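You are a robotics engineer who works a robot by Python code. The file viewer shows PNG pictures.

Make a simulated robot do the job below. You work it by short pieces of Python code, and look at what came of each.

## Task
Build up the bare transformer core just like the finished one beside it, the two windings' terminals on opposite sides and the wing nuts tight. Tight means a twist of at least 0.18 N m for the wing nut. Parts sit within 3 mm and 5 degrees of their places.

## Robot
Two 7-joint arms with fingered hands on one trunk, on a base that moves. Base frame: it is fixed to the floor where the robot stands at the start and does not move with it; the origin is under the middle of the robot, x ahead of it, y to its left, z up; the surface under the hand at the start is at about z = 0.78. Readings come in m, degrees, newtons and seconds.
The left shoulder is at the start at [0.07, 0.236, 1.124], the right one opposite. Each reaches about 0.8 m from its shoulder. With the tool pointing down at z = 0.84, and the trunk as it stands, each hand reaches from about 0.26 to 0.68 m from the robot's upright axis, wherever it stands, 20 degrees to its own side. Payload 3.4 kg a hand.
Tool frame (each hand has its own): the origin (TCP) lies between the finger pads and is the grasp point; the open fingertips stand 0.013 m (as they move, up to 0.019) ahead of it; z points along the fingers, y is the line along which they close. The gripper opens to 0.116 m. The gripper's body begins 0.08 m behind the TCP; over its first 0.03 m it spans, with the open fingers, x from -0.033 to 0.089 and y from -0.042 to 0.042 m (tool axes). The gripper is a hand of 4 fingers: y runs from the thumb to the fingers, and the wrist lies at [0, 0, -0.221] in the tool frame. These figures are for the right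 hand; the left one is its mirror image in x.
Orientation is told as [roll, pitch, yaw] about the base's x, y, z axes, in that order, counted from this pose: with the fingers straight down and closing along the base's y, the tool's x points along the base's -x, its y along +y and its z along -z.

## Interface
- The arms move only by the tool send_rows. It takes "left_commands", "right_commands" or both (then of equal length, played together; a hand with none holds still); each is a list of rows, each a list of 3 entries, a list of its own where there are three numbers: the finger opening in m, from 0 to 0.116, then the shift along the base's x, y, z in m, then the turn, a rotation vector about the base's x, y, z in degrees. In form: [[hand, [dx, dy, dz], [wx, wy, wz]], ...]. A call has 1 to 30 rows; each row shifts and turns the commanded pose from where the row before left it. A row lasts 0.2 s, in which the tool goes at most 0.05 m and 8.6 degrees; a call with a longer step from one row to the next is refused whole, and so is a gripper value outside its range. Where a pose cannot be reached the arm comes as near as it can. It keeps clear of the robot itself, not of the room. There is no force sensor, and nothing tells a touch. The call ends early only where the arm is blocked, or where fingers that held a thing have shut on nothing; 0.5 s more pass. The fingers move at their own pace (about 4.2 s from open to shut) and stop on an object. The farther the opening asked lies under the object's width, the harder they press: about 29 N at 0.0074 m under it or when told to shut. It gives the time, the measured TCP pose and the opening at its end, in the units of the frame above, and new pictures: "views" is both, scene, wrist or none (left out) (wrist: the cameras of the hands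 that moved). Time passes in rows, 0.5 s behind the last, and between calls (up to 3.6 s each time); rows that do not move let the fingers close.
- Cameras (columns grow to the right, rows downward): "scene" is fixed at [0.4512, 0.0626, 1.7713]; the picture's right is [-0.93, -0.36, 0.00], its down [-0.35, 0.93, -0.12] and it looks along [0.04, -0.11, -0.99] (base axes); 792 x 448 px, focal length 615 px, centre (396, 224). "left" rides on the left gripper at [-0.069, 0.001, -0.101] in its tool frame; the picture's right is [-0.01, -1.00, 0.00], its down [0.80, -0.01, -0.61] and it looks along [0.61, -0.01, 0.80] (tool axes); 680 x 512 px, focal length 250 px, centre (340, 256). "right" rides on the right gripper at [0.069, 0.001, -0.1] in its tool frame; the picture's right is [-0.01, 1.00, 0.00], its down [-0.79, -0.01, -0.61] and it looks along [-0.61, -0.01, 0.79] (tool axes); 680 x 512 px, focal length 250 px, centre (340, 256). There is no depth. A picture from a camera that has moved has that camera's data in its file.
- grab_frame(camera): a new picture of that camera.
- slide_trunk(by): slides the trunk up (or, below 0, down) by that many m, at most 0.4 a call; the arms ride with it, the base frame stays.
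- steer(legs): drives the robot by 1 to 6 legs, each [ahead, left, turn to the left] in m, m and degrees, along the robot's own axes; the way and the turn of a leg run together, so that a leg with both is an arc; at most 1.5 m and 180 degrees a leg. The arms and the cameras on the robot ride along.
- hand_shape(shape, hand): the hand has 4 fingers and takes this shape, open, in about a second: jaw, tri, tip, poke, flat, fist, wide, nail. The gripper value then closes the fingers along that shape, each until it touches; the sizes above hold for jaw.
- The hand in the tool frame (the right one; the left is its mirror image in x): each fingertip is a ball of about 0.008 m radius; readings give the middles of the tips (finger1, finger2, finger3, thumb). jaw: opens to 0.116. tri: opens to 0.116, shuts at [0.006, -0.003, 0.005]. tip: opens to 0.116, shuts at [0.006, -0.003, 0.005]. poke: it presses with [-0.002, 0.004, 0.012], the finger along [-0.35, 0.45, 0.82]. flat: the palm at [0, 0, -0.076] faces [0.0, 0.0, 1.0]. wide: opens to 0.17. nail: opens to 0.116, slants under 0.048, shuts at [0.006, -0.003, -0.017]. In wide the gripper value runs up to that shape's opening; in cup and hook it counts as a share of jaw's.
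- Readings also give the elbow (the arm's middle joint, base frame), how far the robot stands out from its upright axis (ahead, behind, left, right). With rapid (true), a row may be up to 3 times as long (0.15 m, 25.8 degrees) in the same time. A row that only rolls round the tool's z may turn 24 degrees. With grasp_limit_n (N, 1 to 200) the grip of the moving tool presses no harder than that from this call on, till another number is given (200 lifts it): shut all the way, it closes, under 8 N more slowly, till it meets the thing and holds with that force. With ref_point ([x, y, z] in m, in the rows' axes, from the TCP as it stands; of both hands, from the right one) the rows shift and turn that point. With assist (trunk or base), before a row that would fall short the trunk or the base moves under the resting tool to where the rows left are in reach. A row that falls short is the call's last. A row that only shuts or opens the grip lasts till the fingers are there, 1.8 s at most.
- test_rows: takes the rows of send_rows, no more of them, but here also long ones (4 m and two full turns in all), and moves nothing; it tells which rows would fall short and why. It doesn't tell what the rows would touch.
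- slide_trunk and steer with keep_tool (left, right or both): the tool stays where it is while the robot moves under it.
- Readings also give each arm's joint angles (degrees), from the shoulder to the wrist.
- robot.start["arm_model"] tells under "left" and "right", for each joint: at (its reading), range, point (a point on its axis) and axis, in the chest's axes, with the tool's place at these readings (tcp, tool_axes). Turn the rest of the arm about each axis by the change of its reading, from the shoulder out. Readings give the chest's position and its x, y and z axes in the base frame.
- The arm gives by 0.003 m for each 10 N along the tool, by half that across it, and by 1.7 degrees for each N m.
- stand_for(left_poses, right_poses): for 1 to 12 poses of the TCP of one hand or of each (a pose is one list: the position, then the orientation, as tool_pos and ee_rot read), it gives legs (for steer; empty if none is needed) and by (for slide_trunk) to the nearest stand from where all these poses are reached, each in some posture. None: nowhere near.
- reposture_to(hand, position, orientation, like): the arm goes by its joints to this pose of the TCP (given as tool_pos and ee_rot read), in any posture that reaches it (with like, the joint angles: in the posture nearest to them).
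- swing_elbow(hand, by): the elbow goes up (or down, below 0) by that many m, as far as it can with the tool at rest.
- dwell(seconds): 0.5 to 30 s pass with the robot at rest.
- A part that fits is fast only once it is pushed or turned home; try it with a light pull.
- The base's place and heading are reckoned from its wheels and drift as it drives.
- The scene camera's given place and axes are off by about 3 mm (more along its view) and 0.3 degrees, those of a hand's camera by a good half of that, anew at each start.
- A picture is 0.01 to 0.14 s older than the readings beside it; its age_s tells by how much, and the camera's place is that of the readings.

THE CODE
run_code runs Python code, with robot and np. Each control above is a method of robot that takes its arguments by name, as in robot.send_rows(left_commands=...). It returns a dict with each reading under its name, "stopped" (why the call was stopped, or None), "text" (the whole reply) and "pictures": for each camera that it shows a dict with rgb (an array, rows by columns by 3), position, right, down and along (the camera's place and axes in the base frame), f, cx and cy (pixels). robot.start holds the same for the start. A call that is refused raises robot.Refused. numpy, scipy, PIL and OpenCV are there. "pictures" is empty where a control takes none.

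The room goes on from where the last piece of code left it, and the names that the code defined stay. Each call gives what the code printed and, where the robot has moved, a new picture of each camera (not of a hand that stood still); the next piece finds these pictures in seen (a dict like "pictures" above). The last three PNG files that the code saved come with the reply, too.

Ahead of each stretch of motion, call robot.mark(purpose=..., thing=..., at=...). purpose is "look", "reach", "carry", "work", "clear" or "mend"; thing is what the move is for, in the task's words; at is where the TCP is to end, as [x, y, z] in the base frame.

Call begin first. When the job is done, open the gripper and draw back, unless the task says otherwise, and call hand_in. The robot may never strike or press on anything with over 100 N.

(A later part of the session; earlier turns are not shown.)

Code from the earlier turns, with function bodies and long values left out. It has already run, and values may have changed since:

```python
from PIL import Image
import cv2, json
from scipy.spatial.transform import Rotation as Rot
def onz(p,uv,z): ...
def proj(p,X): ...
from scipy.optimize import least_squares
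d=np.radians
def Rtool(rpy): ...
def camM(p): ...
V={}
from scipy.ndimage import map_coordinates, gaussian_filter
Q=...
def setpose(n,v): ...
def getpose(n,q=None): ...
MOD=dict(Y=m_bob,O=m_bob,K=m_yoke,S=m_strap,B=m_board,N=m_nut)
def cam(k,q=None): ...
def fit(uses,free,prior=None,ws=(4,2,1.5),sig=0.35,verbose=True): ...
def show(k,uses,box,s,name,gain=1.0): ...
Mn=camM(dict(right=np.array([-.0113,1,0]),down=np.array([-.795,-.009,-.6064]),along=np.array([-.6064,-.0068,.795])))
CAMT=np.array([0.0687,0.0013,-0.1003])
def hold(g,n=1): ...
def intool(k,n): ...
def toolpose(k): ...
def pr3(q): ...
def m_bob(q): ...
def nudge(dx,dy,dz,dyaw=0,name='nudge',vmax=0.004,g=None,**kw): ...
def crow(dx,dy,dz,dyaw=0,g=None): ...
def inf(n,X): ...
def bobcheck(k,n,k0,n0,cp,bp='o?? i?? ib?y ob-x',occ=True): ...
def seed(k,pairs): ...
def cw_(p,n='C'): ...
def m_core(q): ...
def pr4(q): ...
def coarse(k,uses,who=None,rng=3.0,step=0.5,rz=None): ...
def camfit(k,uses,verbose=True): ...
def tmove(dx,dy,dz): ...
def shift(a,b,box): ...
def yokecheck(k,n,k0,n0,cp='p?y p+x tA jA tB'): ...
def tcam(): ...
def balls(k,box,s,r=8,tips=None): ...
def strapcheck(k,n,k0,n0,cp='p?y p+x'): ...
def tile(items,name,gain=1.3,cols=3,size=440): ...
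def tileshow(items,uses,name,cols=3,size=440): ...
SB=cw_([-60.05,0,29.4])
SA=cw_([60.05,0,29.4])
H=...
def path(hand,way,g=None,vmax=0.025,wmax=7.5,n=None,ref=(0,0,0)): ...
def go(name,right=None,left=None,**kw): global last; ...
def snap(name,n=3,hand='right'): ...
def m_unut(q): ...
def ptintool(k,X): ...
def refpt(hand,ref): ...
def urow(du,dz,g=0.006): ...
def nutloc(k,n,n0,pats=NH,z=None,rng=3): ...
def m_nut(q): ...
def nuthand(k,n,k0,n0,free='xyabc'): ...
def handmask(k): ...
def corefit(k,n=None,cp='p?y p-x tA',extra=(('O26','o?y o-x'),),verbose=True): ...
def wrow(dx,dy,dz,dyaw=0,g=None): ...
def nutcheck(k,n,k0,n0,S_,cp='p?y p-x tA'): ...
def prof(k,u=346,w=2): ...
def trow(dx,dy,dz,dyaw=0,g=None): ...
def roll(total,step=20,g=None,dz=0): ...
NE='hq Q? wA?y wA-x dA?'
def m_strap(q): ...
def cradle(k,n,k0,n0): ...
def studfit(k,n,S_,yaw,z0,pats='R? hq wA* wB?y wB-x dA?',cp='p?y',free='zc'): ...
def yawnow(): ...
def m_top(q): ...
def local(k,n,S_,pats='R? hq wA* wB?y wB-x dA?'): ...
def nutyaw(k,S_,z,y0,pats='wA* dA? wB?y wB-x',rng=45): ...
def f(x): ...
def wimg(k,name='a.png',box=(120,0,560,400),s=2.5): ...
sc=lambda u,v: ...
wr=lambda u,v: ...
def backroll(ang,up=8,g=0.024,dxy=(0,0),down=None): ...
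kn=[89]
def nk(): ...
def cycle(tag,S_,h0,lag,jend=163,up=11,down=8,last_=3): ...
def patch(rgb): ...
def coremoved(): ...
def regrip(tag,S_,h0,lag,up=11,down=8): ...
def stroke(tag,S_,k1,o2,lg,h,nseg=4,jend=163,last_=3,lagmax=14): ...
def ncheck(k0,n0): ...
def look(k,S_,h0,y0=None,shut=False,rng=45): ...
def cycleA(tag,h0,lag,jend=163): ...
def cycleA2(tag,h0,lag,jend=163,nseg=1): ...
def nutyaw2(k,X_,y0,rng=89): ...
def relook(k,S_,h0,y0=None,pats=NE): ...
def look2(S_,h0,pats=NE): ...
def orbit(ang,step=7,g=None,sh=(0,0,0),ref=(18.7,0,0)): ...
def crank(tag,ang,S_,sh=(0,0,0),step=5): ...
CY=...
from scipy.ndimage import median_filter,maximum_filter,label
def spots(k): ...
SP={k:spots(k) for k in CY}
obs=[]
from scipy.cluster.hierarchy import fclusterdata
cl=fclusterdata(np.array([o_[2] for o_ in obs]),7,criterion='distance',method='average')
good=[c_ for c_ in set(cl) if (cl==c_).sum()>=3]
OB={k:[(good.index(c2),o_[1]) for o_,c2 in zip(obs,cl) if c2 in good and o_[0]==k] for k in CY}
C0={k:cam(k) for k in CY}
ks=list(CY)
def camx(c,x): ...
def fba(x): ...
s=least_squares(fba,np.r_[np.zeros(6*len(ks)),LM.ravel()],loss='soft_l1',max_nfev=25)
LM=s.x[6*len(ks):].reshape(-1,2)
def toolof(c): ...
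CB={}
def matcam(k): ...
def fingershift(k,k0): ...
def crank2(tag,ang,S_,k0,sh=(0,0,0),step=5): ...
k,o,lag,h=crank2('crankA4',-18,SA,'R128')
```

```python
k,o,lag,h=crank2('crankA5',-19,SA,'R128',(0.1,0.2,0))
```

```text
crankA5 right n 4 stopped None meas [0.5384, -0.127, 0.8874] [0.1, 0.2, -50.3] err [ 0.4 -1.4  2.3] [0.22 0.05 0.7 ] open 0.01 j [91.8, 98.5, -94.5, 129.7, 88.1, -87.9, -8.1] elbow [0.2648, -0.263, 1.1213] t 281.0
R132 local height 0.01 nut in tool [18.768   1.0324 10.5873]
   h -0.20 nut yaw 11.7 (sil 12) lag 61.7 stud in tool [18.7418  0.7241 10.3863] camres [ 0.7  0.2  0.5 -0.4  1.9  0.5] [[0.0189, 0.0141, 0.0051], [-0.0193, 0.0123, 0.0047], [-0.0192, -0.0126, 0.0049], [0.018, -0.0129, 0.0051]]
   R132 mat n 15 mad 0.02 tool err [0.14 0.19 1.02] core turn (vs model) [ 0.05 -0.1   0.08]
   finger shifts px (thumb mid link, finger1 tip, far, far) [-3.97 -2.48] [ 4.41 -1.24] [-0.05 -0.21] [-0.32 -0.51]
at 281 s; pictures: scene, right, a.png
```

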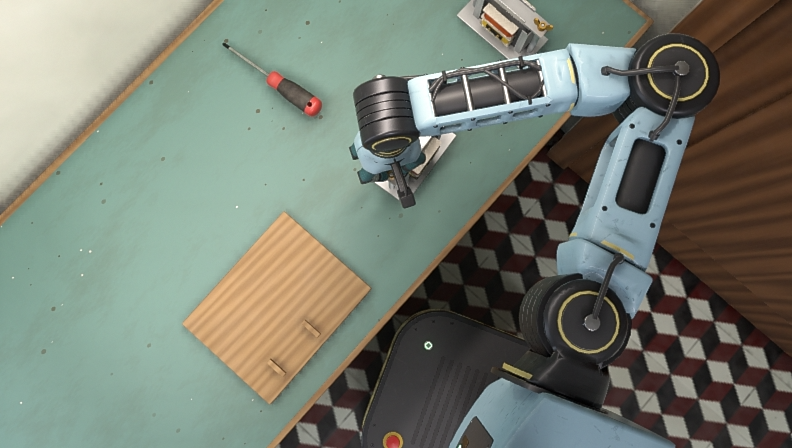

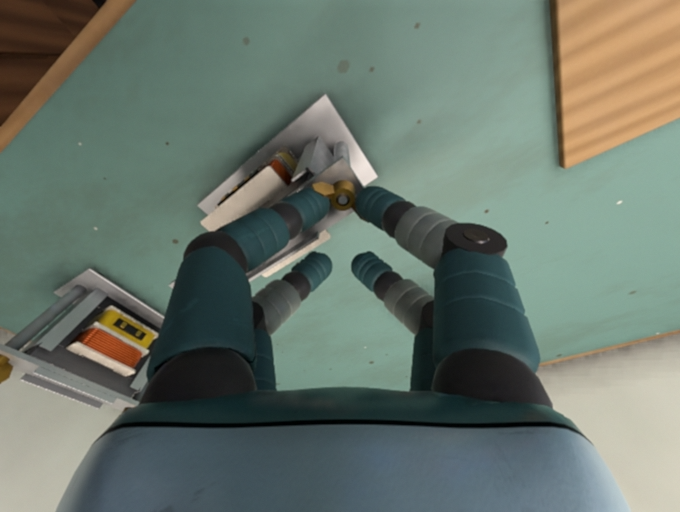

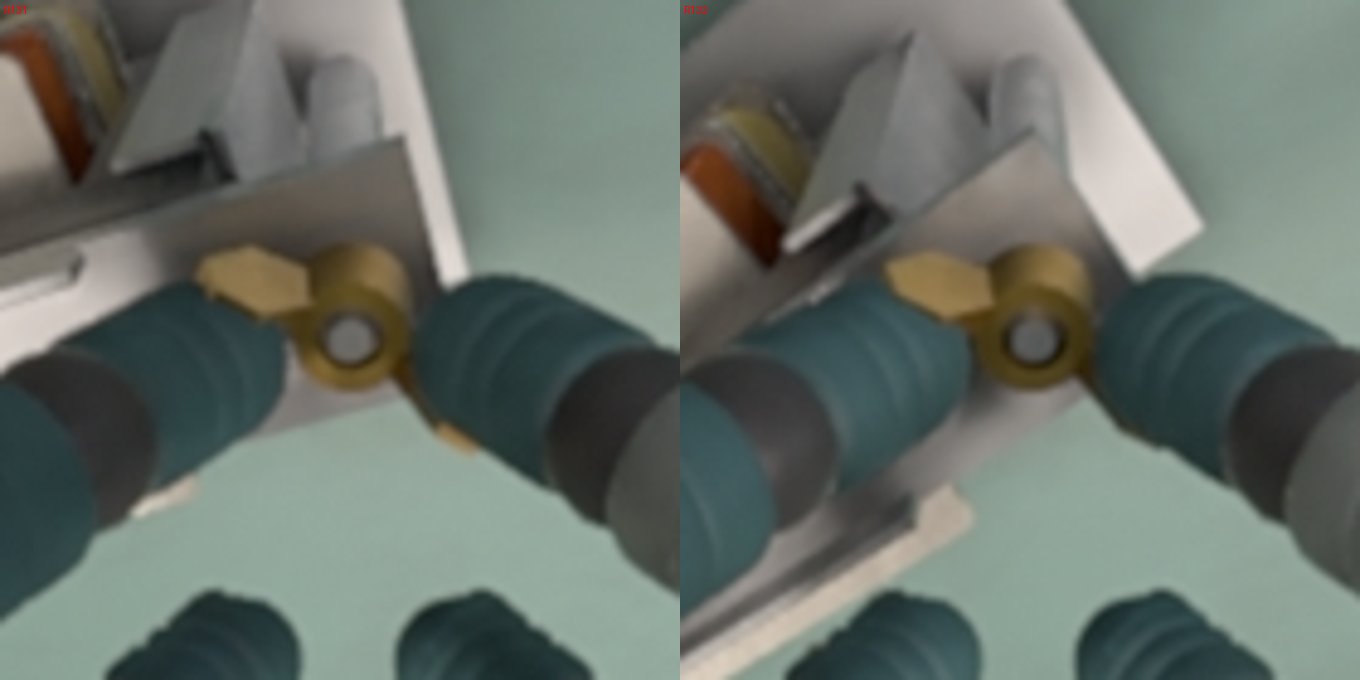

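```python
print({a:b for a,b in V['R132'].items() if a not in('rgb','rd','fm','occ','held')})
snap('R132b',6);k='R132b';print({a:b for a,b in V[k].items() if a not in('rgb','rd','fm','occ','held')})
relook(k,SA,0.0);CY[k]=yawnow();matcam(k)
r=robot.grab_frame(camera='right');print({a:b for a,b in r.items() if a!='pictures'})
for kk in ['R127','R128','R129','R130','R131','R132','R132b']:
    Rt=camM(V[kk])@Mn.T;print(kk,V[kk].get('age_s'),np.degrees(Rot.from_matrix(Rt@Rtool([0,0,CY[kk]]).T).as_rotvec()).round(2))
```

```text
{'position': array([ 0.4954, -0.0738,  0.9873]), 'right': array([0.7746, 0.6324, 0.0009]), 'down': array([ 0.5034, -0.6174,  0.6045]), 'along': array([ 0.3829, -0.4679, -0.7965]), 'f': 250.4, 'cx': 340.0, 'cy': 256.0, 'age_s': 0.101}
{'position': array([ 0.4954, -0.0738,  0.9873]), 'right': array([0.7746, 0.6324, 0.0009]), 'down': array([ 0.5034, -0.6174,  0.6045]), 'along': array([ 0.3829, -0.4679, -0.7965]), 'f': 250.4, 'cx': 340.0, 'cy': 256.0, 'age_s': 0.101}
R132b local height 0.03 nut in tool [18.7607  1.0203 10.5901]
   h -0.21 nut yaw 11.7 (sil 16) lag 61.7 stud in tool [18.7392  0.7225 10.3846] camres [ 0.7  0.2  0.5 -0.4  1.9  0.5] [[0.0189, 0.0141, 0.0051], [-0.0193, 0.0123, 0.0047], [-0.0192, -0.0126, 0.0049], [0.018, -0.0129, 0.0051]]
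   R132b mat n 15 mad 0.02 tool err [0.13 0.19 1.02] core turn (vs model) [ 0.04 -0.11  0.08]
{'stopped': None, 'text': 'taken', 'taken': ''}
R127 0.101 [ 0.01 -0.15  0.31]
R128 0.121 [0.13 0.15 0.51]
R129 0.107 [0.21 0.15 0.23]
R130 0.093 [-0.02  0.04  0.58]
R131 0.114 [0.18 0.03 0.7 ]
R132 0.101 [0.14 0.05 0.88]
R132b 0.101 [0.14 0.05 0.88]
at 281 s; pictures: none, as the robot has not moved
```

```python
def settle(S_,k0,sec=0.6):
    global last
    last=robot.dwell(seconds=sec);Rm=Rtool(last['right_ee_rot']);print('dwell meas',last['right_tool_pos'],last['right_ee_rot'],'err',((last['right_tool_pos']-H['right']['p'])*1000).round(1),np.degrees(Rot.from_matrix(Rm@H['right']['R'].T).as_rotvec()).round(2),'open',last['right_opening'],last['right_joint angles'],last['clock'])
    k,o,lag,h=look2(S_,0.0,NE);CY[k]=yawnow();matcam(k);fingershift(k,k0);Rt,t=toolof(CB[k]);print('   cam pos err',(t-H['right']['p']*1000).round(2));return k,o,lag,h
k,o,lag,h=settle(SA,'R128',0.8)
tile([('R132',(340,200),70),(k,(340,200),70)],'a.png',cols=2,size=680)
print(last['text'])
```

```text
dwell meas [0.5384, -0.1271, 0.8874] [0.1, 0.2, -50.4] err [ 0.4 -1.5  2.3] [0.22 0.05 0.6 ] open 0.0096 [91.7, 98.5, -94.5, 129.7, 88.2, -87.9, -7.9] 281.8
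R133 local height 0.04 nut in tool [18.5388  1.0903 10.9062]
   h -0.48 nut yaw 11.5 (sil 20) lag 61.9 stud in tool [18.5232  0.9404 10.4291] camres [ 2.8 -0.3 -0.3 -0.4  1.4 -0.3] [[0.0189, 0.0141, 0.0051], [-0.0193, 0.0123, 0.0047], [-0.0192, -0.0126, 0.0049], [0.018, -0.0129, 0.0051]]
   R133 mat n 14 mad 0.03 tool err [0.18 0.19 0.63] core turn (vs model) [ 0.03 -0.09 -0.04]
   finger shifts px (thumb mid link, finger1 tip, far, far) [-2.75 -2.59] [ 4.24 -0.78] [ 0.01 -0.18] [-0.3  -0.42]
   cam pos err [ 0.37 -1.61  1.96]
clock: 281.8
left_tool_pos: [0.6801, 0.4844, 1.074]
left_ee_rot: [0.0, 0.0, 0.5]
left_opening: 0.1158
left_shape: jaw
left_fingertips: [[-0.0195, 0.0658, 0.0046], [0.0195, 0.0656, 0.0045], [0.0188, -0.0661, 0.0049], [-0.0195, -0.0662, 0.0049]]
left_joint angles: [98.3, 46.6, -70.6, 92.0, -82.7, 115.0, -42.0]
left_elbow: [0.4721, 0.6659, 1.1632]
right_tool_pos: [0.5384, -0.1271, 0.8874]
right_ee_rot: [0.1, 0.2, -50.4]
right_opening: 0.0096
right_shape: jaw
right_fingertips: [[0.0189, 0.0141, 0.0051], [-0.0193, 0.0123, 0.0047], [-0.0192, -0.0126, 0.0049], [0.018, -0.0129, 0.0051]]
right_joint angles: [91.7, 98.5, -94.5, 129.7, 88.2, -87.9, -7.9]
right_elbow: [0.2648, -0.263, 1.1213]
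trunk travel left (down, up): [-0.631, 0.309]
robot x, y, heading: [0.2009, 0.2492, 0.2]
stands out: [0.576, 0.263, 0.488, 0.575]
chest position: [0.2034, 0.2479, 1.1243]
chest axes: [[1.0, 0.0078, -0.0024], [-0.0078, 1.0, 0.001], [0.0024, -0.0009, 1.0]]
at 282 s; pictures: scene, a.png
```

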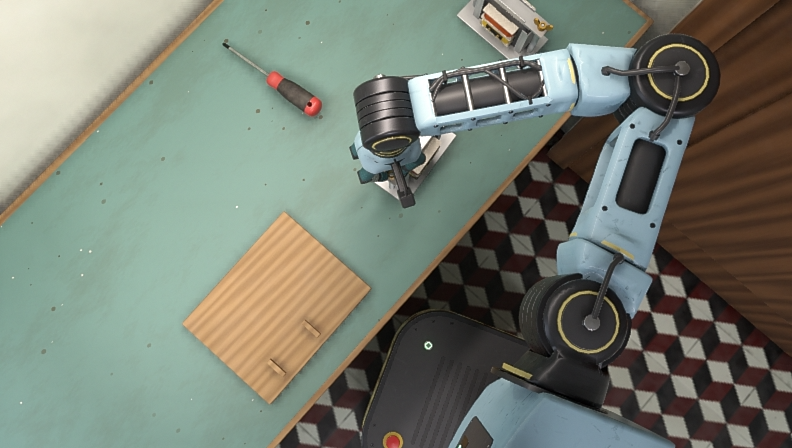

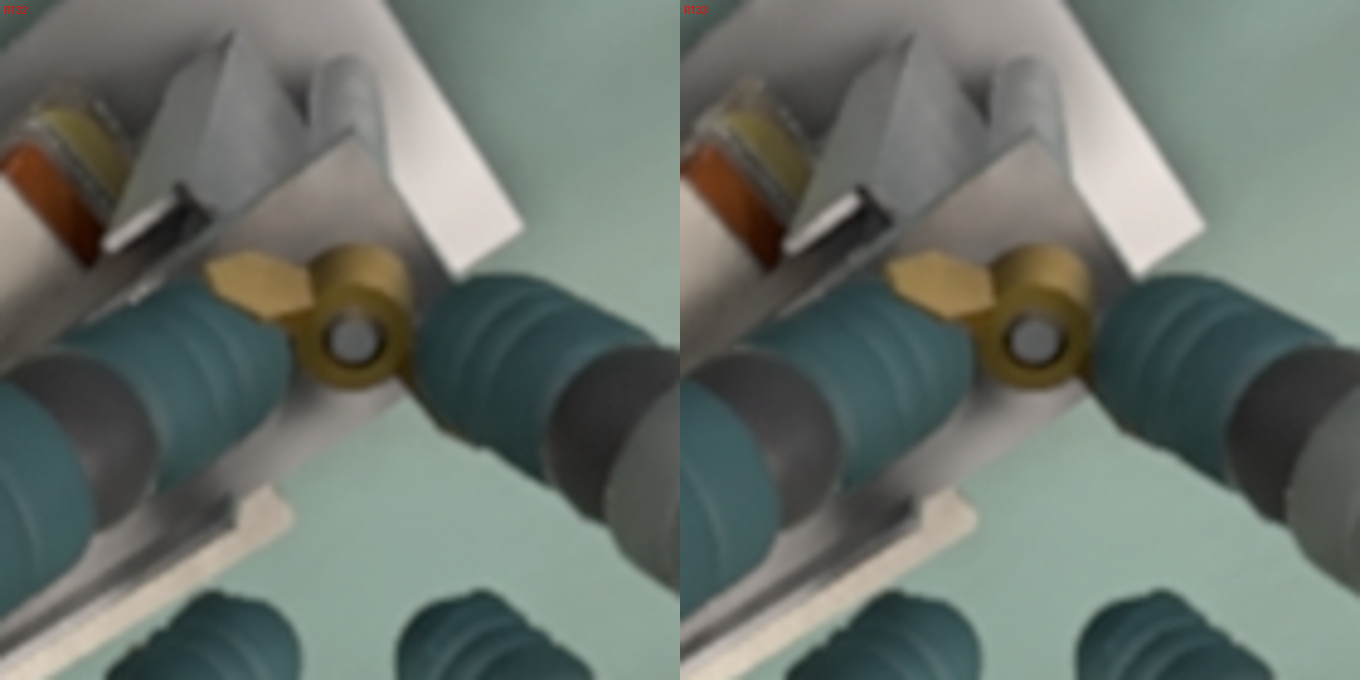

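```python
REFC=np.array([18.7,0,5.0])
def steps(lst,g=None,sh=(0,0,0)):
    R=H['right']['R'].copy();v=R@np.array(sh,float)/len(lst);rows=[]
    for dy,tl in lst:
        R2=Rot.from_euler('z',dy,degrees=True).as_matrix()@R@Rot.from_euler('y',-tl,degrees=True).as_matrix()
        rows.append([float(H['right']['g'] if g is None else g),[float(a) for a in ((R-R2)@REFC+v)/1000],[float(a) for a in np.degrees(Rot.from_matrix(R2@R.T).as_rotvec())]]);R=R2
    return rows,R
rows,R2=steps([(-1.5,2),(-1.5,2),(-2,2),(-3,0),(-2,0)],sh=(0,0.5,0));print('idle pair rise',(R2@np.array([-38,0,0]))[2])
CR={}
def matcam(k):
    c0=cam(k);sp=spots(k);ob=[]
    for uv in sp:
        X=onz(c0,uv,779.2)[:2];dd=np.linalg.norm(LM-X,axis=1);i=np.argmin(dd)
        if dd[i]<5+0.05*np.linalg.norm(X-c0['position'][:2]): ob.append((i,uv))
    L=np.c_[LM,np.full(len(LM),779.2)][[a for a,_ in ob]];U_=np.array([b for _,b in ob])
    s=least_squares(lambda x:np.r_[((proj(camx(c0,x),L)-U_)/0.15).ravel(),x/[3,3,3,1,1,3]],np.zeros(6),loss='soft_l1')
    s=least_squares(lambda x:np.r_[((proj(camx(c0,x),L)-U_)/0.15).ravel(),x/[3,3,3,1,1,3]],s.x,loss='cauchy')
    CR.setdefault(k,H['right']['R'].copy())
    CB[k]=camx(c0,s.x);Rt,t=toolof(CB[k]);print('  ',k,'mat n',len(ob),'mad %.2f'%(np.median(np.abs(s.fun))*.15),'tool err',np.degrees(Rot.from_matrix(Rt@CR[k].T).as_rotvec()).round(2),'core turn (vs model)',s.x[3:].round(2))
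if (R2@np.array([-38,0,0]))[2]>3:
    go('crankA6',right=rows+hold(0.0098,2));k,o,lag,h=look2(SA,-0.1,NE);matcam(k);fingershift(k,'R128');tile([('R133',(340,210),75),(k,(340,210),75)],'a.png',cols=2,size=680)
```

```text
idle pair rise 3.9720816041707945
crankA6 right n 7 stopped None meas [0.536, -0.128, 0.889] [-0.1, -5.7, -59.9] err [ 0.7 -1.5  2. ] [0.21 0.23 1.09] open 0.0097 j [90.8, 99.0, -93.7, 134.4, 82.1, -88.7, 5.9] elbow [0.2604, -0.2622, 1.1208] t 283.7
R134 local height -0.06 nut in tool [19.023   0.6289 10.7264]
   h -0.84 nut yaw 11.0 (sil 14) lag 70.9 stud in tool [18.9398  0.4164  9.8934] camres [ 1.5 -1.   0.2 -0.5  1.5 -0.9] [[0.0191, 0.0131, 0.0046], [-0.0193, 0.0123, 0.0047], [-0.0192, -0.0126, 0.0049], [0.018, -0.0144, 0.005]]
   R134 mat n 13 mad 0.02 tool err [0.12 0.35 1.12] core turn (vs model) [ 0.1  -0.14 -0.01]
   finger shifts px (thumb mid link, finger1 tip, far, far) [-3.8  -2.62] [ 3.74 -0.64] [0.44 0.41] [-0.2  -0.37]
at 284 s; pictures: scene, right, a.png
```

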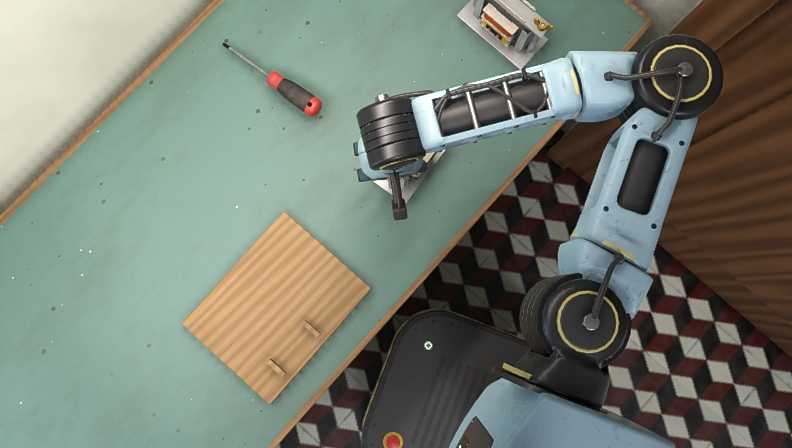

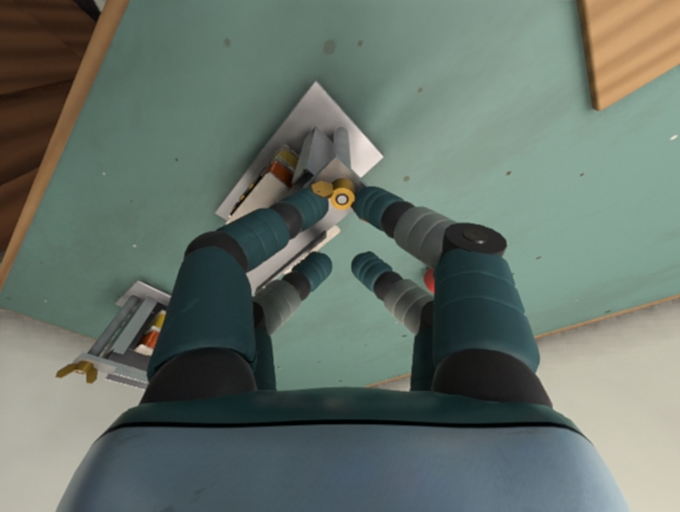

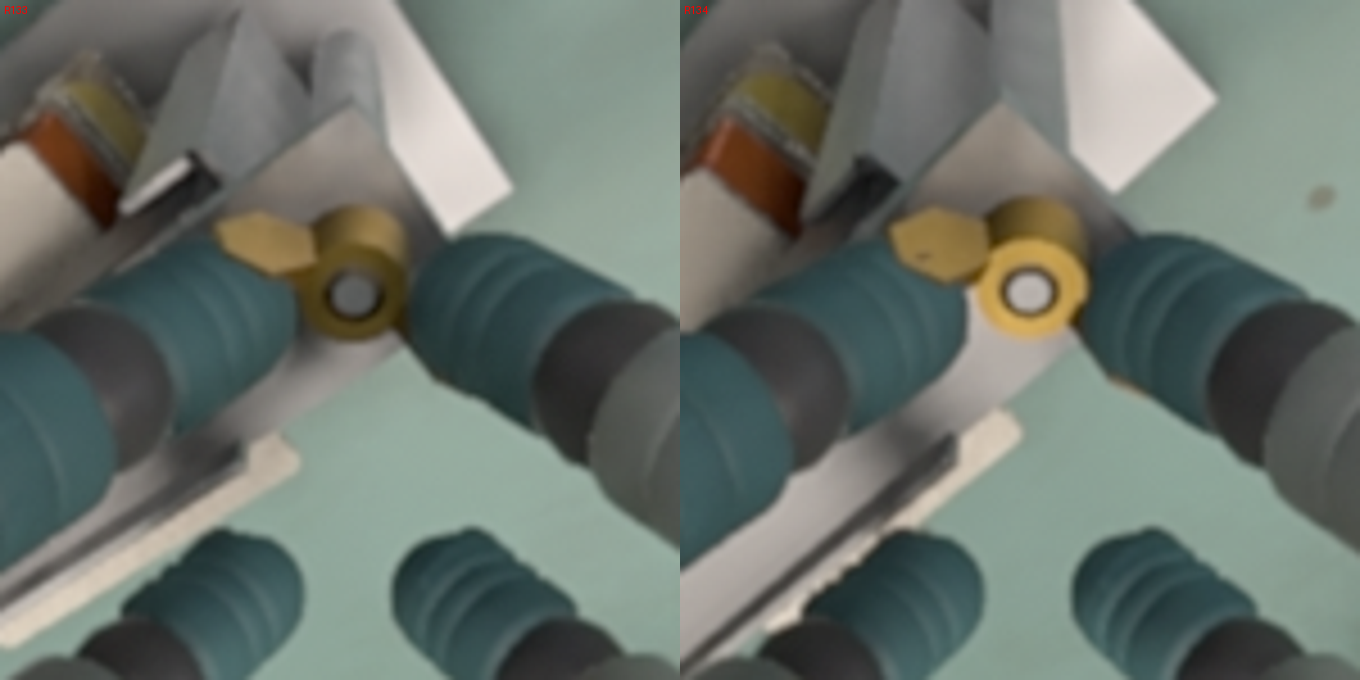

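```python
E=MOD['N'](Q)
for e in E:
    if e[1:2]=='B' : print(e,E[e][0][0].round(1),E[e][0][-1].round(1))
PB='h wB+y wB+x kB vB- fB- dB- wB-y'
ims=[]
for k,y0 in (('R129',52),('R131',29),('R133',11),('R134',5)):
    n='Nw';setpose(n,getpose('N'+k[1:]));Q['Nw.z']=SA[2]-0.1;V[k]['held']=(n,);fit([(k,n,'h')],n+':xy',ws=(2,1.5),verbose=False)
    Q['Nw.c']=y0;fit([(k,n,'wB+x wB-y vB? fB- dB-')],n+':c',ws=(2.5,1.5),verbose=True);print(k,getpose(n),intool(k,n))
    show(k,[(k,n,'h wB* kB vB? fB- dB- wA*')],(300,170,390,230),7,'t.png',1.4);ims.append(np.array(Image.open('t.png')))
Image.fromarray(np.vstack([np.hstack(ims[:2]),np.hstack(ims[2:])])).save('t.png')
```

```text
wB+x [-9.9 -0.8  8. ] [-9.9  0.8  8. ]
wB-x [-14.6  -0.8   8. ] [-14.6   0.8   8. ]
wB+y [-13.4   1.6   8. ] [-11.1   1.6   8. ]
wB-y [-13.4  -1.6   8. ] [-11.1  -1.6   8. ]
kB [-15.7  -0.8   1.4] [-15.7   0.8   1.4]
cB [-10.8  -0.8  -6. ] [-10.8   0.8  -6. ]
vB+ [-15.4   1.6   3.1] [-14.8   1.6   6.4]
fB+ [-14.7   1.6  -0.1] [-11.8   1.6  -4.5]
dB+ [-6.6  1.6  1.6] [-9.1  1.6  6.4]
vB- [-15.4  -1.6   3.1] [-14.8  -1.6   6.4]
fB- [-14.7  -1.6  -0.1] [-11.8  -1.6  -4.5]
dB- [-6.6 -1.6  1.6] [-9.1 -1.6  6.4]
R129 Nw n 13 mad 0.58 wB-y:-0.5 vB-:0.7 fB-:-1.7 dB-:-0.6
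   Nw.c=53.53(0.47)
R129 [ 527.104  -112.176   876.5422    0.        0.       53.5277] (array([18.7629,  0.2868, 11.116 ]), array([-0.5116, -0.1906, 57.4564]))
R131 Nw n 6 mad 0.40 fB-:0.8
   Nw.c=32.37(0.60)
R131 [ 527.0157 -112.1753  876.5422    0.        0.       32.3683] (array([18.7887,  0.6211, 10.3331]), array([-0.3621, -0.2387, 63.7929]))
R133 Nw n 11 mad 0.47 wB-y:0.9 fB-:-0.6
   Nw.c=12.19(0.41)
R133 [ 526.8469 -112.1253  876.5422    0.        0.       12.1925] (array([18.6038,  0.9771, 10.5295]), array([-0.2071, -0.2389, 62.5208]))
R134 Nw n 10 mad 0.92 wB+x:-1.1 vB-:-0.7 fB-:-1.4 dB-:1.1
   Nw.c=3.92(0.60)
R134 [ 526.775  -111.7744  876.5422    0.        0.        3.9247] (array([19.3731,  0.5536,  9.9494]), array([ 5.3366,  2.1593, 63.8754]))
at 284 s; pictures: t.png
```

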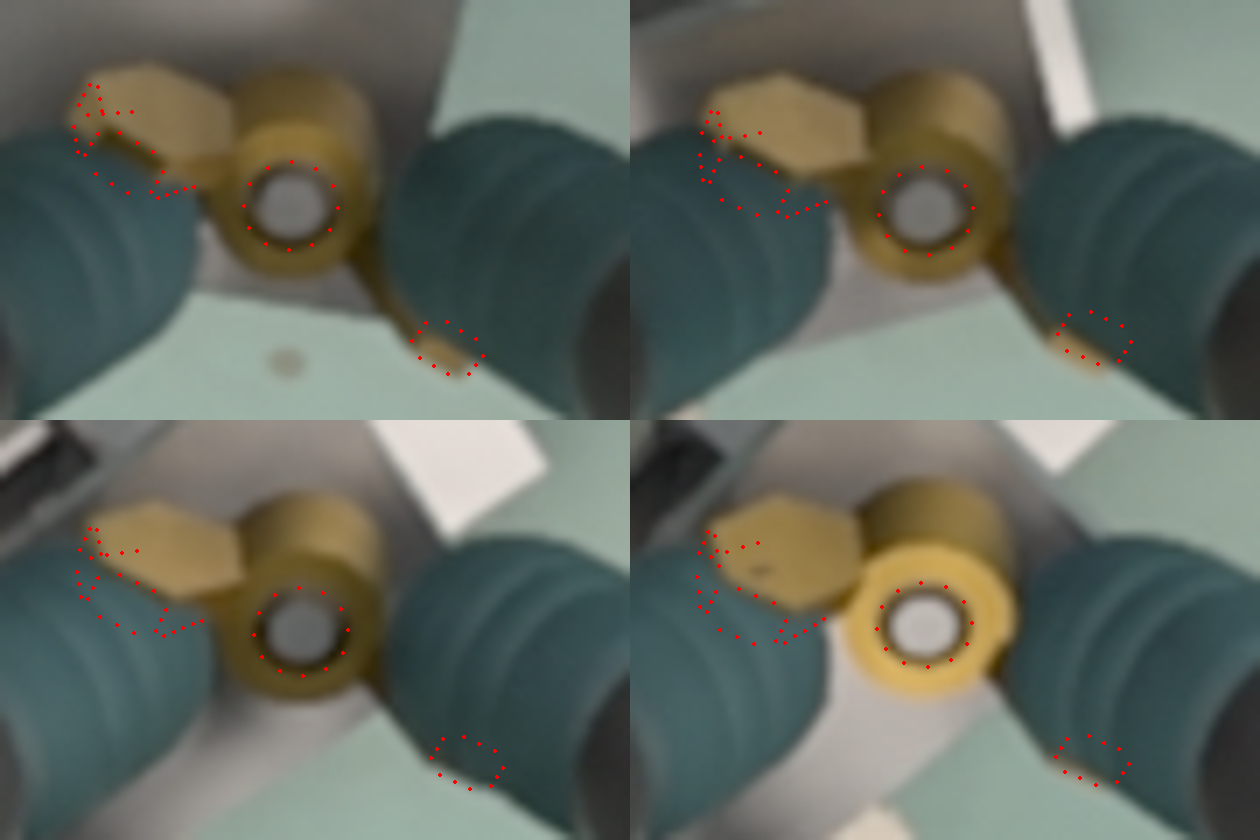

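```python
rows,R2=steps([(-2.5,0),(-2.5,0)])
go('crankA7',right=rows+hold(0.0098,2));k,o,lag,h=look2(SA,-0.1,NE);matcam(k);fingershift(k,'R128');tile([('R134',(340,210),75),(k,(340,210),75)],'a.png',cols=2,size=680)
```

```text
crankA7 right n 4 stopped None meas [0.5351, -0.1274, 0.8892] [0.2, -5.8, -65.0] err [ 1.2 -0.2  2.2] [ 0.26 -0.1   1.02] open 0.0108 j [90.5, 99.3, -93.4, 134.5, 82.1, -88.8, 10.9] elbow [0.2582, -0.2597, 1.1206] t 284.7
R135 local height -0.23 nut in tool [19.2726  0.7334 10.6777]
   h 0.06 nut yaw -2.8 (sil 2) lag 62.2 stud in tool [19.2796  0.749  10.7382] camres [ 0.4 -0.3 -2.   0.1  1.3 -0.5] [[0.0186, 0.0139, 0.0054], [-0.0193, 0.0123, 0.0047], [-0.0192, -0.0126, 0.0049], [0.0189, -0.0136, 0.0043]]
   R135 mat n 14 mad 0.03 tool err [0.19 0.04 1.09] core turn (vs model) [-0.07 -0.05 -0.04]
   finger shifts px (thumb mid link, finger1 tip, far, far) [-4.4  -2.64] [ 3.41 -0.61] [-0.01  0.48] [-0.16 -0.34]
at 285 s; pictures: scene, right, a.png
```

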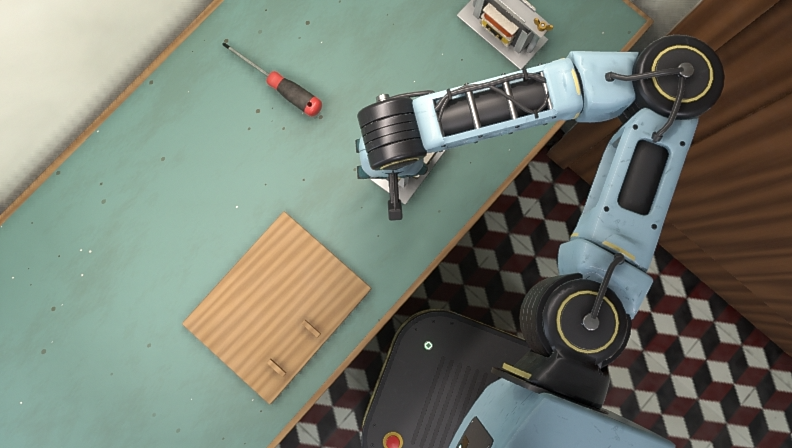

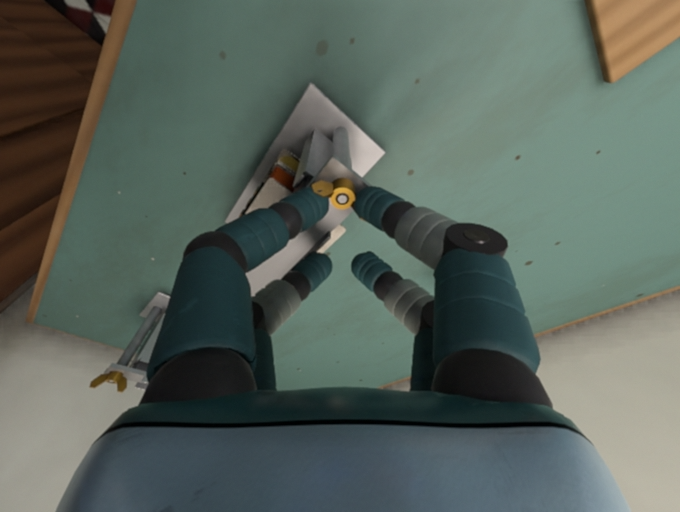

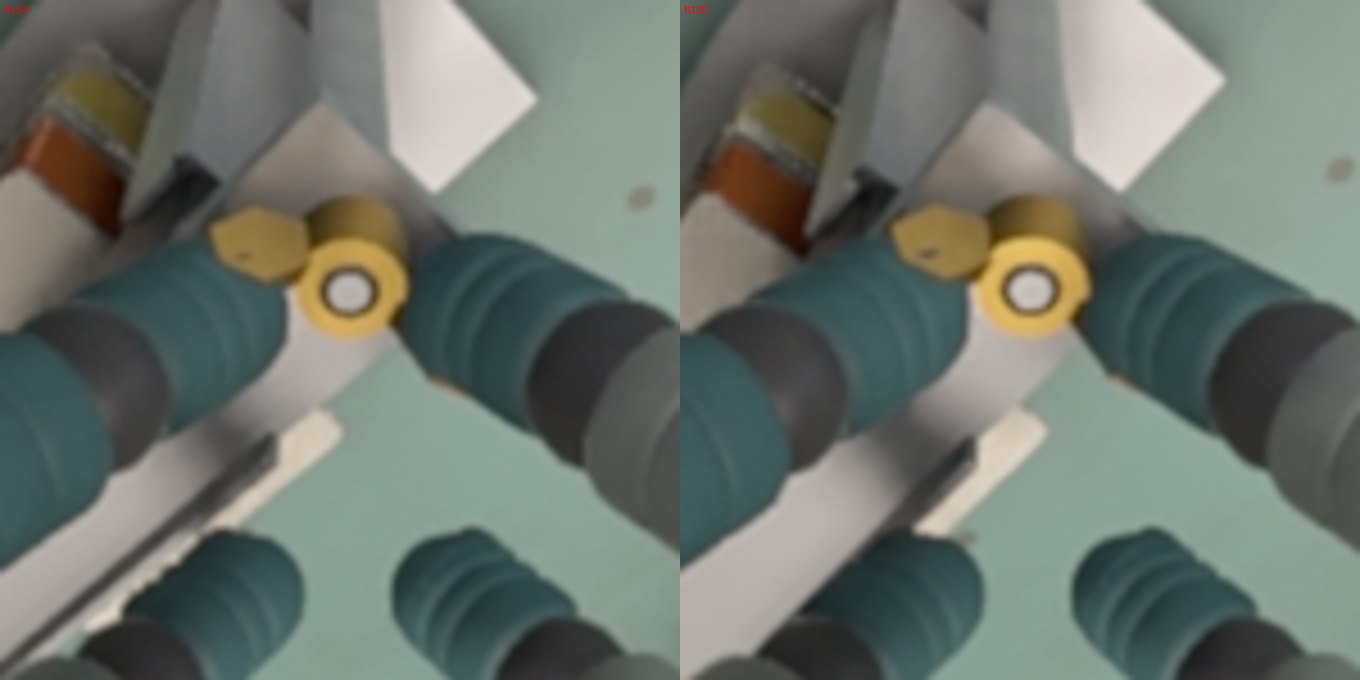

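```python
rows,R2=steps([(-4,0),(-4,0),(-4,0)],sh=(0.2,0.3,0))
go('crankA8',right=rows+hold(0.0098,2));k,o,lag,h=look2(SA,-0.1,NE);matcam(k);fingershift(k,'R128');tile([('R135',(340,210),75),(k,(340,210),75)],'a.png',cols=2,size=680)
```

```text
crankA8 right n 5 stopped None meas [0.5307, -0.1284, 0.8898] [-0.1, -5.7, -76.8] err [ 0.2 -0.3  2.8] [0.27 0.16 1.19] open 0.0093 j [89.9, 98.8, -92.8, 134.3, 82.6, -90.2, 22.8] elbow [0.2593, -0.2585, 1.1228] t 285.8
R136 local height -0.11 nut in tool [19.0371  0.9213 11.3153]
   h -0.19 nut yaw -13.8 (sil -13) lag 62.9 stud in tool [19.0415  1.0493 11.1287] camres [ 0.   0.2 -0.1  0.1  0.1  1. ] [[0.0186, 0.0139, 0.0054], [-0.0193, 0.0123, 0.0047], [-0.0192, -0.0126, 0.0049], [0.0196, -0.0132, 0.0047]]
   R136 mat n 15 mad 0.03 tool err [0.15 0.23 1.41] core turn (vs model) [-0.03  0.13 -0.04]
   finger shifts px (thumb mid link, finger1 tip, far, far) [-3.56 -3.55] [ 3.4  -1.13] [-0.32  0.47] [-0.39 -0.31]
at 286 s; pictures: scene, right, a.png
```

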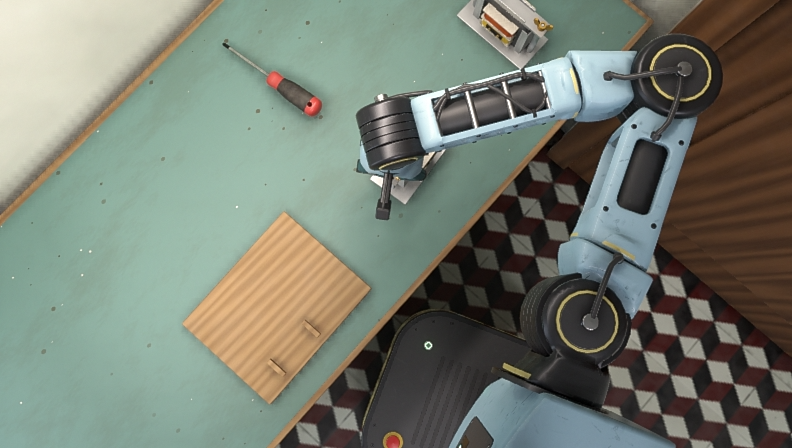

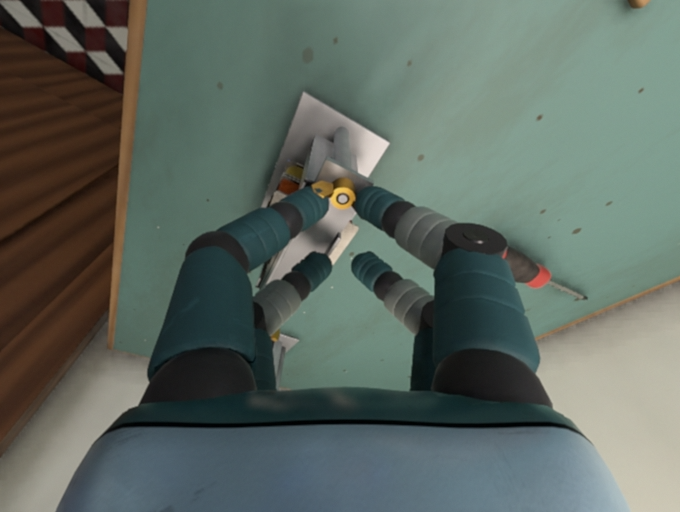

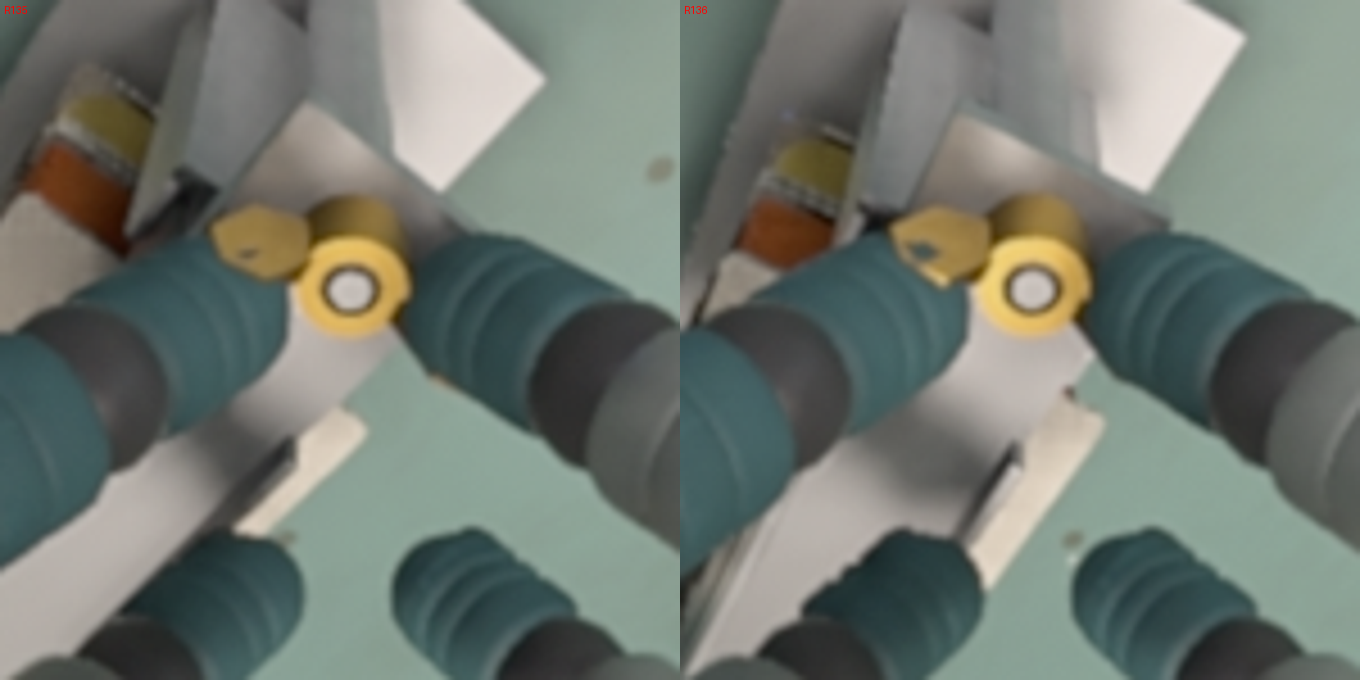

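```python
for k in ('R108','R129','R130'):
    setpose('Nb',[SB[0],SB[1],SB[2],0,0,125.5]);V[k]['held']=('Nb',);U=[(k,'Nb','h wA* wB*')];coarse(k,U,'Nb',rng=2,step=.25,rz=0);fit(U,'Nb:xyc',ws=(2,1.5),verbose=False);print(k,getpose('Nb'),SB)
print([j['range'] for j in robot.start['arm_model']['right']['joints']] if 'joints' in robot.start['arm_model']['right'] else robot.start['arm_model']['right'])
rows1,R1=steps([(5,0),(7,0),(7,0),(5,0)])
rows1[-1][1][2]+=0.002
rows1+= [wrow(0,0,7),wrow(0,0,11)]
import copy
Hs=copy.deepcopy(H['right'])
H['right']['p']=Hs['p']+np.sum([r_[1] for r_ in rows1],0);H['right']['R']=R1
tl=Rot.from_euler('y',-6,degrees=True).as_matrix();RB=Rtool([0,0,84])@tl
pr=H['right']['p']+R1@REFC/1000;print(pr)
way=[([0.519,-0.14,0.917],Rtool([0,0,-15])@tl),([0.503,-0.20,0.917],Rtool([0,0,55])@tl),([0.4958,-0.2270,0.903],RB),([0.4958,-0.2270,0.896],RB)]
rows2=path('right',way,vmax=0.022,wmax=19,ref=REFC/1000)
H['right']=Hs;rows=rows1+rows2;print(len(rows));print(robot.test_rows(right_commands=rows)['text'])
```

```text
R108 [ 495.9007 -227.996   876.6422    0.        0.      125.1855] [ 495.6225 -228.0711  876.6422]
R129 [ 496.0002 -228.1324  876.6422    0.        0.      125.2347] [ 495.6225 -228.0711  876.6422]
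R130 [ 495.7424 -227.7249  876.6422    0.        0.      125.0975] [ 495.6225 -228.0711  876.6422]
{'at': [96.84, 34.88, -65.22, 107.63, 105.12, -115.19, -12.63], 'range': [[-66.0, 170.0], [-23.0, 147.0], [-147.0, 147.0], [2.0, 144.0], [-164.0, 164.0], [-115.0, 115.0], [-172.0, 172.0]], 'point': [[0.0667, -0.1696, 0.0002], [0.0667, -0.2365, 0.0002], [0.1335, -0.2834, 0.0084], [0.3027, -0.3716, 0.0413], [0.348, -0.295, 0.0896], [0.3884, -0.1128, 0.1777], [0.3887, -0.1128, 0.1227]], 'axis': [[0.0, -1.0, -0.0004], [0.122, 0.0004, -0.9925], [0.8142, -0.5719, 0.0998], [-0.3487, -0.3442, 0.8718], [0.1958, 0.8829, 0.4269], [0.9758, -0.2186, 0.0047], [0.0049, 0.0003, -1.0]], 'slides': [False, False, False, False, False, False, False], 'tcp': [0.3895, -0.1127, -0.0437], 'tool_axes': [[-1.0, 0.0, -0.0049], [0.0, 1.0, 0.0003], [0.0049, 0.0003, -1.0]]}
[ 0.5268 -0.1104  0.9001]
15
every row is in reach
right fingertips at the last pose, as now bent (base frame): [[0.482, -0.226, 0.897], [0.487, -0.188, 0.901], [0.513, -0.191, 0.901], [0.509, -0.229, 0.897]]
at 286 s; pictures: scene
```

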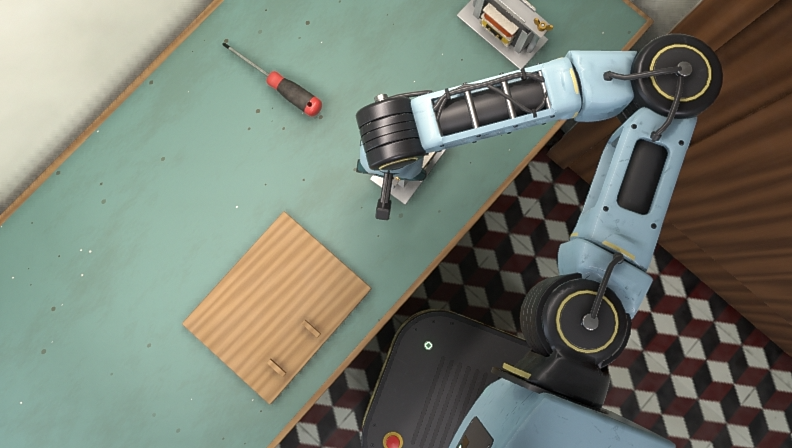

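```python
Hs=copy.deepcopy(H['right']);H['right']['p']=Hs['p']+np.sum([r_[1] for r_ in rows1],0);H['right']['R']=R1
RB=Rtool([0,0,86])@tl
way=[([0.519,-0.14,0.917],Rtool([0,0,-15])@tl),([0.503,-0.20,0.917],Rtool([0,0,55])@tl),([0.4958,-0.2272,0.903],RB),([0.4958,-0.2272,0.896],RB)]
rows2=path('right',way,vmax=0.02,wmax=17,ref=REFC/1000);H['right']=Hs
robot.mark(purpose='reach',thing='first wing nut',at=[0.497,-0.209,0.888])
go('toB',right=rows1+rows2+hold(0.0098),rapid=True)
k,o,lag,h=look2(SB,0.1,NE);matcam(k);show(k,[(k,'Nl',NE)],(260,110,420,270),6,'a.png',1.3)
Rt,t=toolpose(k);print('stud - crank centre (world)',getpose('Nl')[:3]-(t+Rt@REFC))
```

```text
toB right n 17 stopped None meas [0.4973, -0.2089, 0.9037] [0.1, -6.2, 86.1] err [0.2 0.3 0.8] [0.21 0.09 0.11] open 0.01 j [96.7, 114.1, -94.7, 122.0, 94.5, -91.4, -167.5] elbow [0.1876, -0.2456, 1.1123] t 289.5
R137 local height 0.24 nut in tool [21.846  -0.1209 25.8877]
   h -0.65 nut yaw 124.2 (sil 125) lag 38.3 stud in tool [21.803   0.0734 25.2433] camres [-0.5  0.4  1.   0.9  0.4 -1.2] [[0.0197, 0.0123, 0.0045], [-0.0193, 0.0123, 0.0047], [-0.0192, -0.0126, 0.0049], [0.0193, -0.0134, 0.0038]]
   R137 mat n 10 mad 0.02 tool err [0.3  0.17 0.03] core turn (vs model) [-0.03  0.02 -0.05]
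stud - crank centre (world) [  0.0018  -0.8308 -21.1073]
at 289 s; pictures: scene, right, a.png
```

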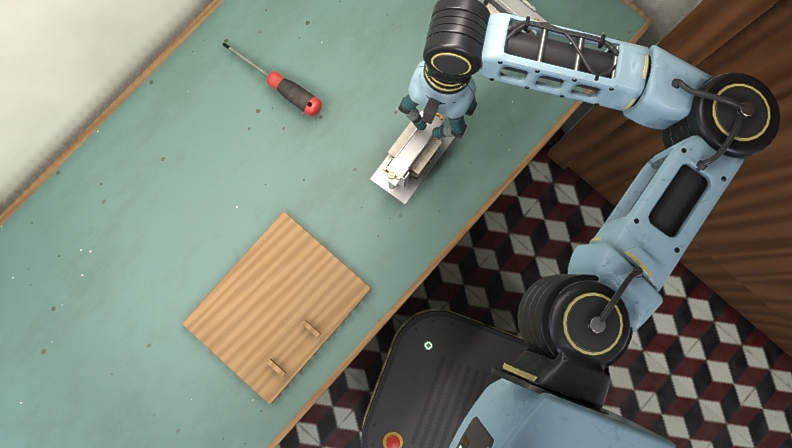

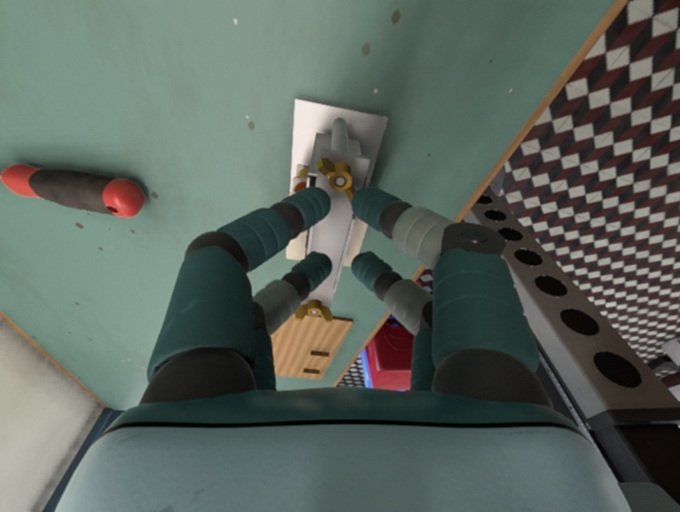

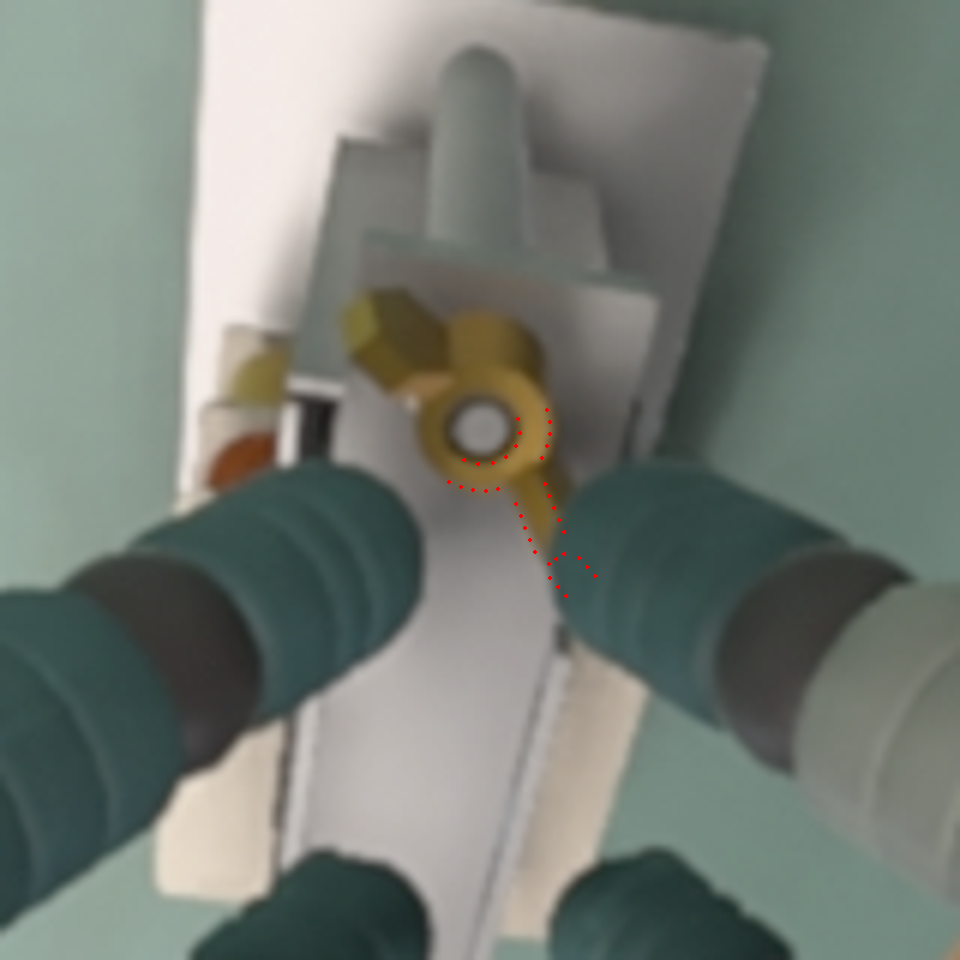

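```python
go('crankB0',right=[wrow(0,-0.2,-4),wrow(0,-0.1,-6),wrow(0,0,-4),wrow(0,0,-1.5)])
def cen(k):
    Rt,t=toolpose(k);e=np.r_[getpose('Nl')[:2],SB[2]]-(t+Rt@np.array([19.1,0,5.]));print('   stud - crank centre (world)',e.round(2));return e
k,o,lag,h=look2(SB,0.1,NE);matcam(k);e=cen(k);KB0=k
robot.mark(purpose='work',thing='first wing nut',at=[0.514,-0.230,0.888])
def crankB(tag,ang,e,step=6,S_=SB):
    kp='R%d'%(kn[0]-1);n=int(np.ceil(abs(ang)/step));sh=H['right']['R'].T@np.r_[0.5*e[:2],0];rows,_=steps([(ang/n,0)]*n,sh=sh)
    go(tag,right=rows+hold(0.0098,2));k,o,lag,h=look2(S_,0.0,NE);matcam(k);fingershift(k,KB0);e=cen(k);tile([(kp,(340,210),75),(k,(340,210),75)],'a.png',cols=2,size=680);return k,lag,e
if np.hypot(*e[:2])<1.8: k,lag,e=crankB('crankB1',-28,e)
else: wimg(k,'a.png',(240,110,440,310),5)
```

```text
crankB0 right n 4 stopped None meas [0.4974, -0.2109, 0.888] [0.2, -6.1, 86.0] err [ 0.3 -1.4  0.6] [0.11 0.19 0.02] open 0.01 j [95.4, 114.1, -96.7, 121.8, 93.2, -88.5, -167.8] elbow [0.1909, -0.2491, 1.1134] t 290.6
R138 local height 0.14 nut in tool [19.6494  0.1273 10.3697]
   h -0.68 nut yaw 125.0 (sil 124) lag 39.1 stud in tool [19.6357  0.4481  9.6853] camres [-0.2 -0.  -0.2  0.   0.1 -0.7] [[0.0197, 0.0123, 0.0045], [-0.0193, 0.0123, 0.0047], [-0.0192, -0.0126, 0.0049], [0.0193, -0.0134, 0.0038]]
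   R138 mat n 8 mad 0.03 tool err [0.09 0.14 0.15] core turn (vs model) [-0.04 -0.05  0.07]
   stud - crank centre (world) [-0.14  0.04 -4.71]
crankB1 right n 7 stopped None meas [0.5049, -0.2126, 0.8896] [0.1, -6.0, 58.0] err [-0.4 -0.4  2.2] [0.05 0.08 0.01] open 0.0103 j [95.8, 114.6, -96.9, 122.5, 91.6, -86.2, -139.8] elbow [0.1901, -0.2485, 1.1115] t 292.3
R139 local height 0.06 nut in tool [19.1404  0.2326 10.6473]
   h -0.12 nut yaw 108.8 (sil 111) lag 50.7 stud in tool [19.2359  0.5888 10.5157] camres [-1.8  0.4 -1.7 -0.4  0.8 -0.3] [[0.0186, 0.0132, 0.0046], [-0.0193, 0.0123, 0.0047], [-0.0192, -0.0126, 0.0049], [0.018, -0.0128, 0.0053]]
   R139 mat n 9 mad 0.03 tool err [-0.01  0.18  0.22] core turn (vs model) [ 0.02 -0.06  0.02]
   finger shifts px (thumb mid link, finger1 tip, far, far) [-1.11  0.37] [1.24 0.22] [-0.51 -0.65] [-0.53  0.52]
   stud - crank centre (world) [ 0.07  0.59 -5.5 ]
at 292 s; pictures: scene, right, a.png
```

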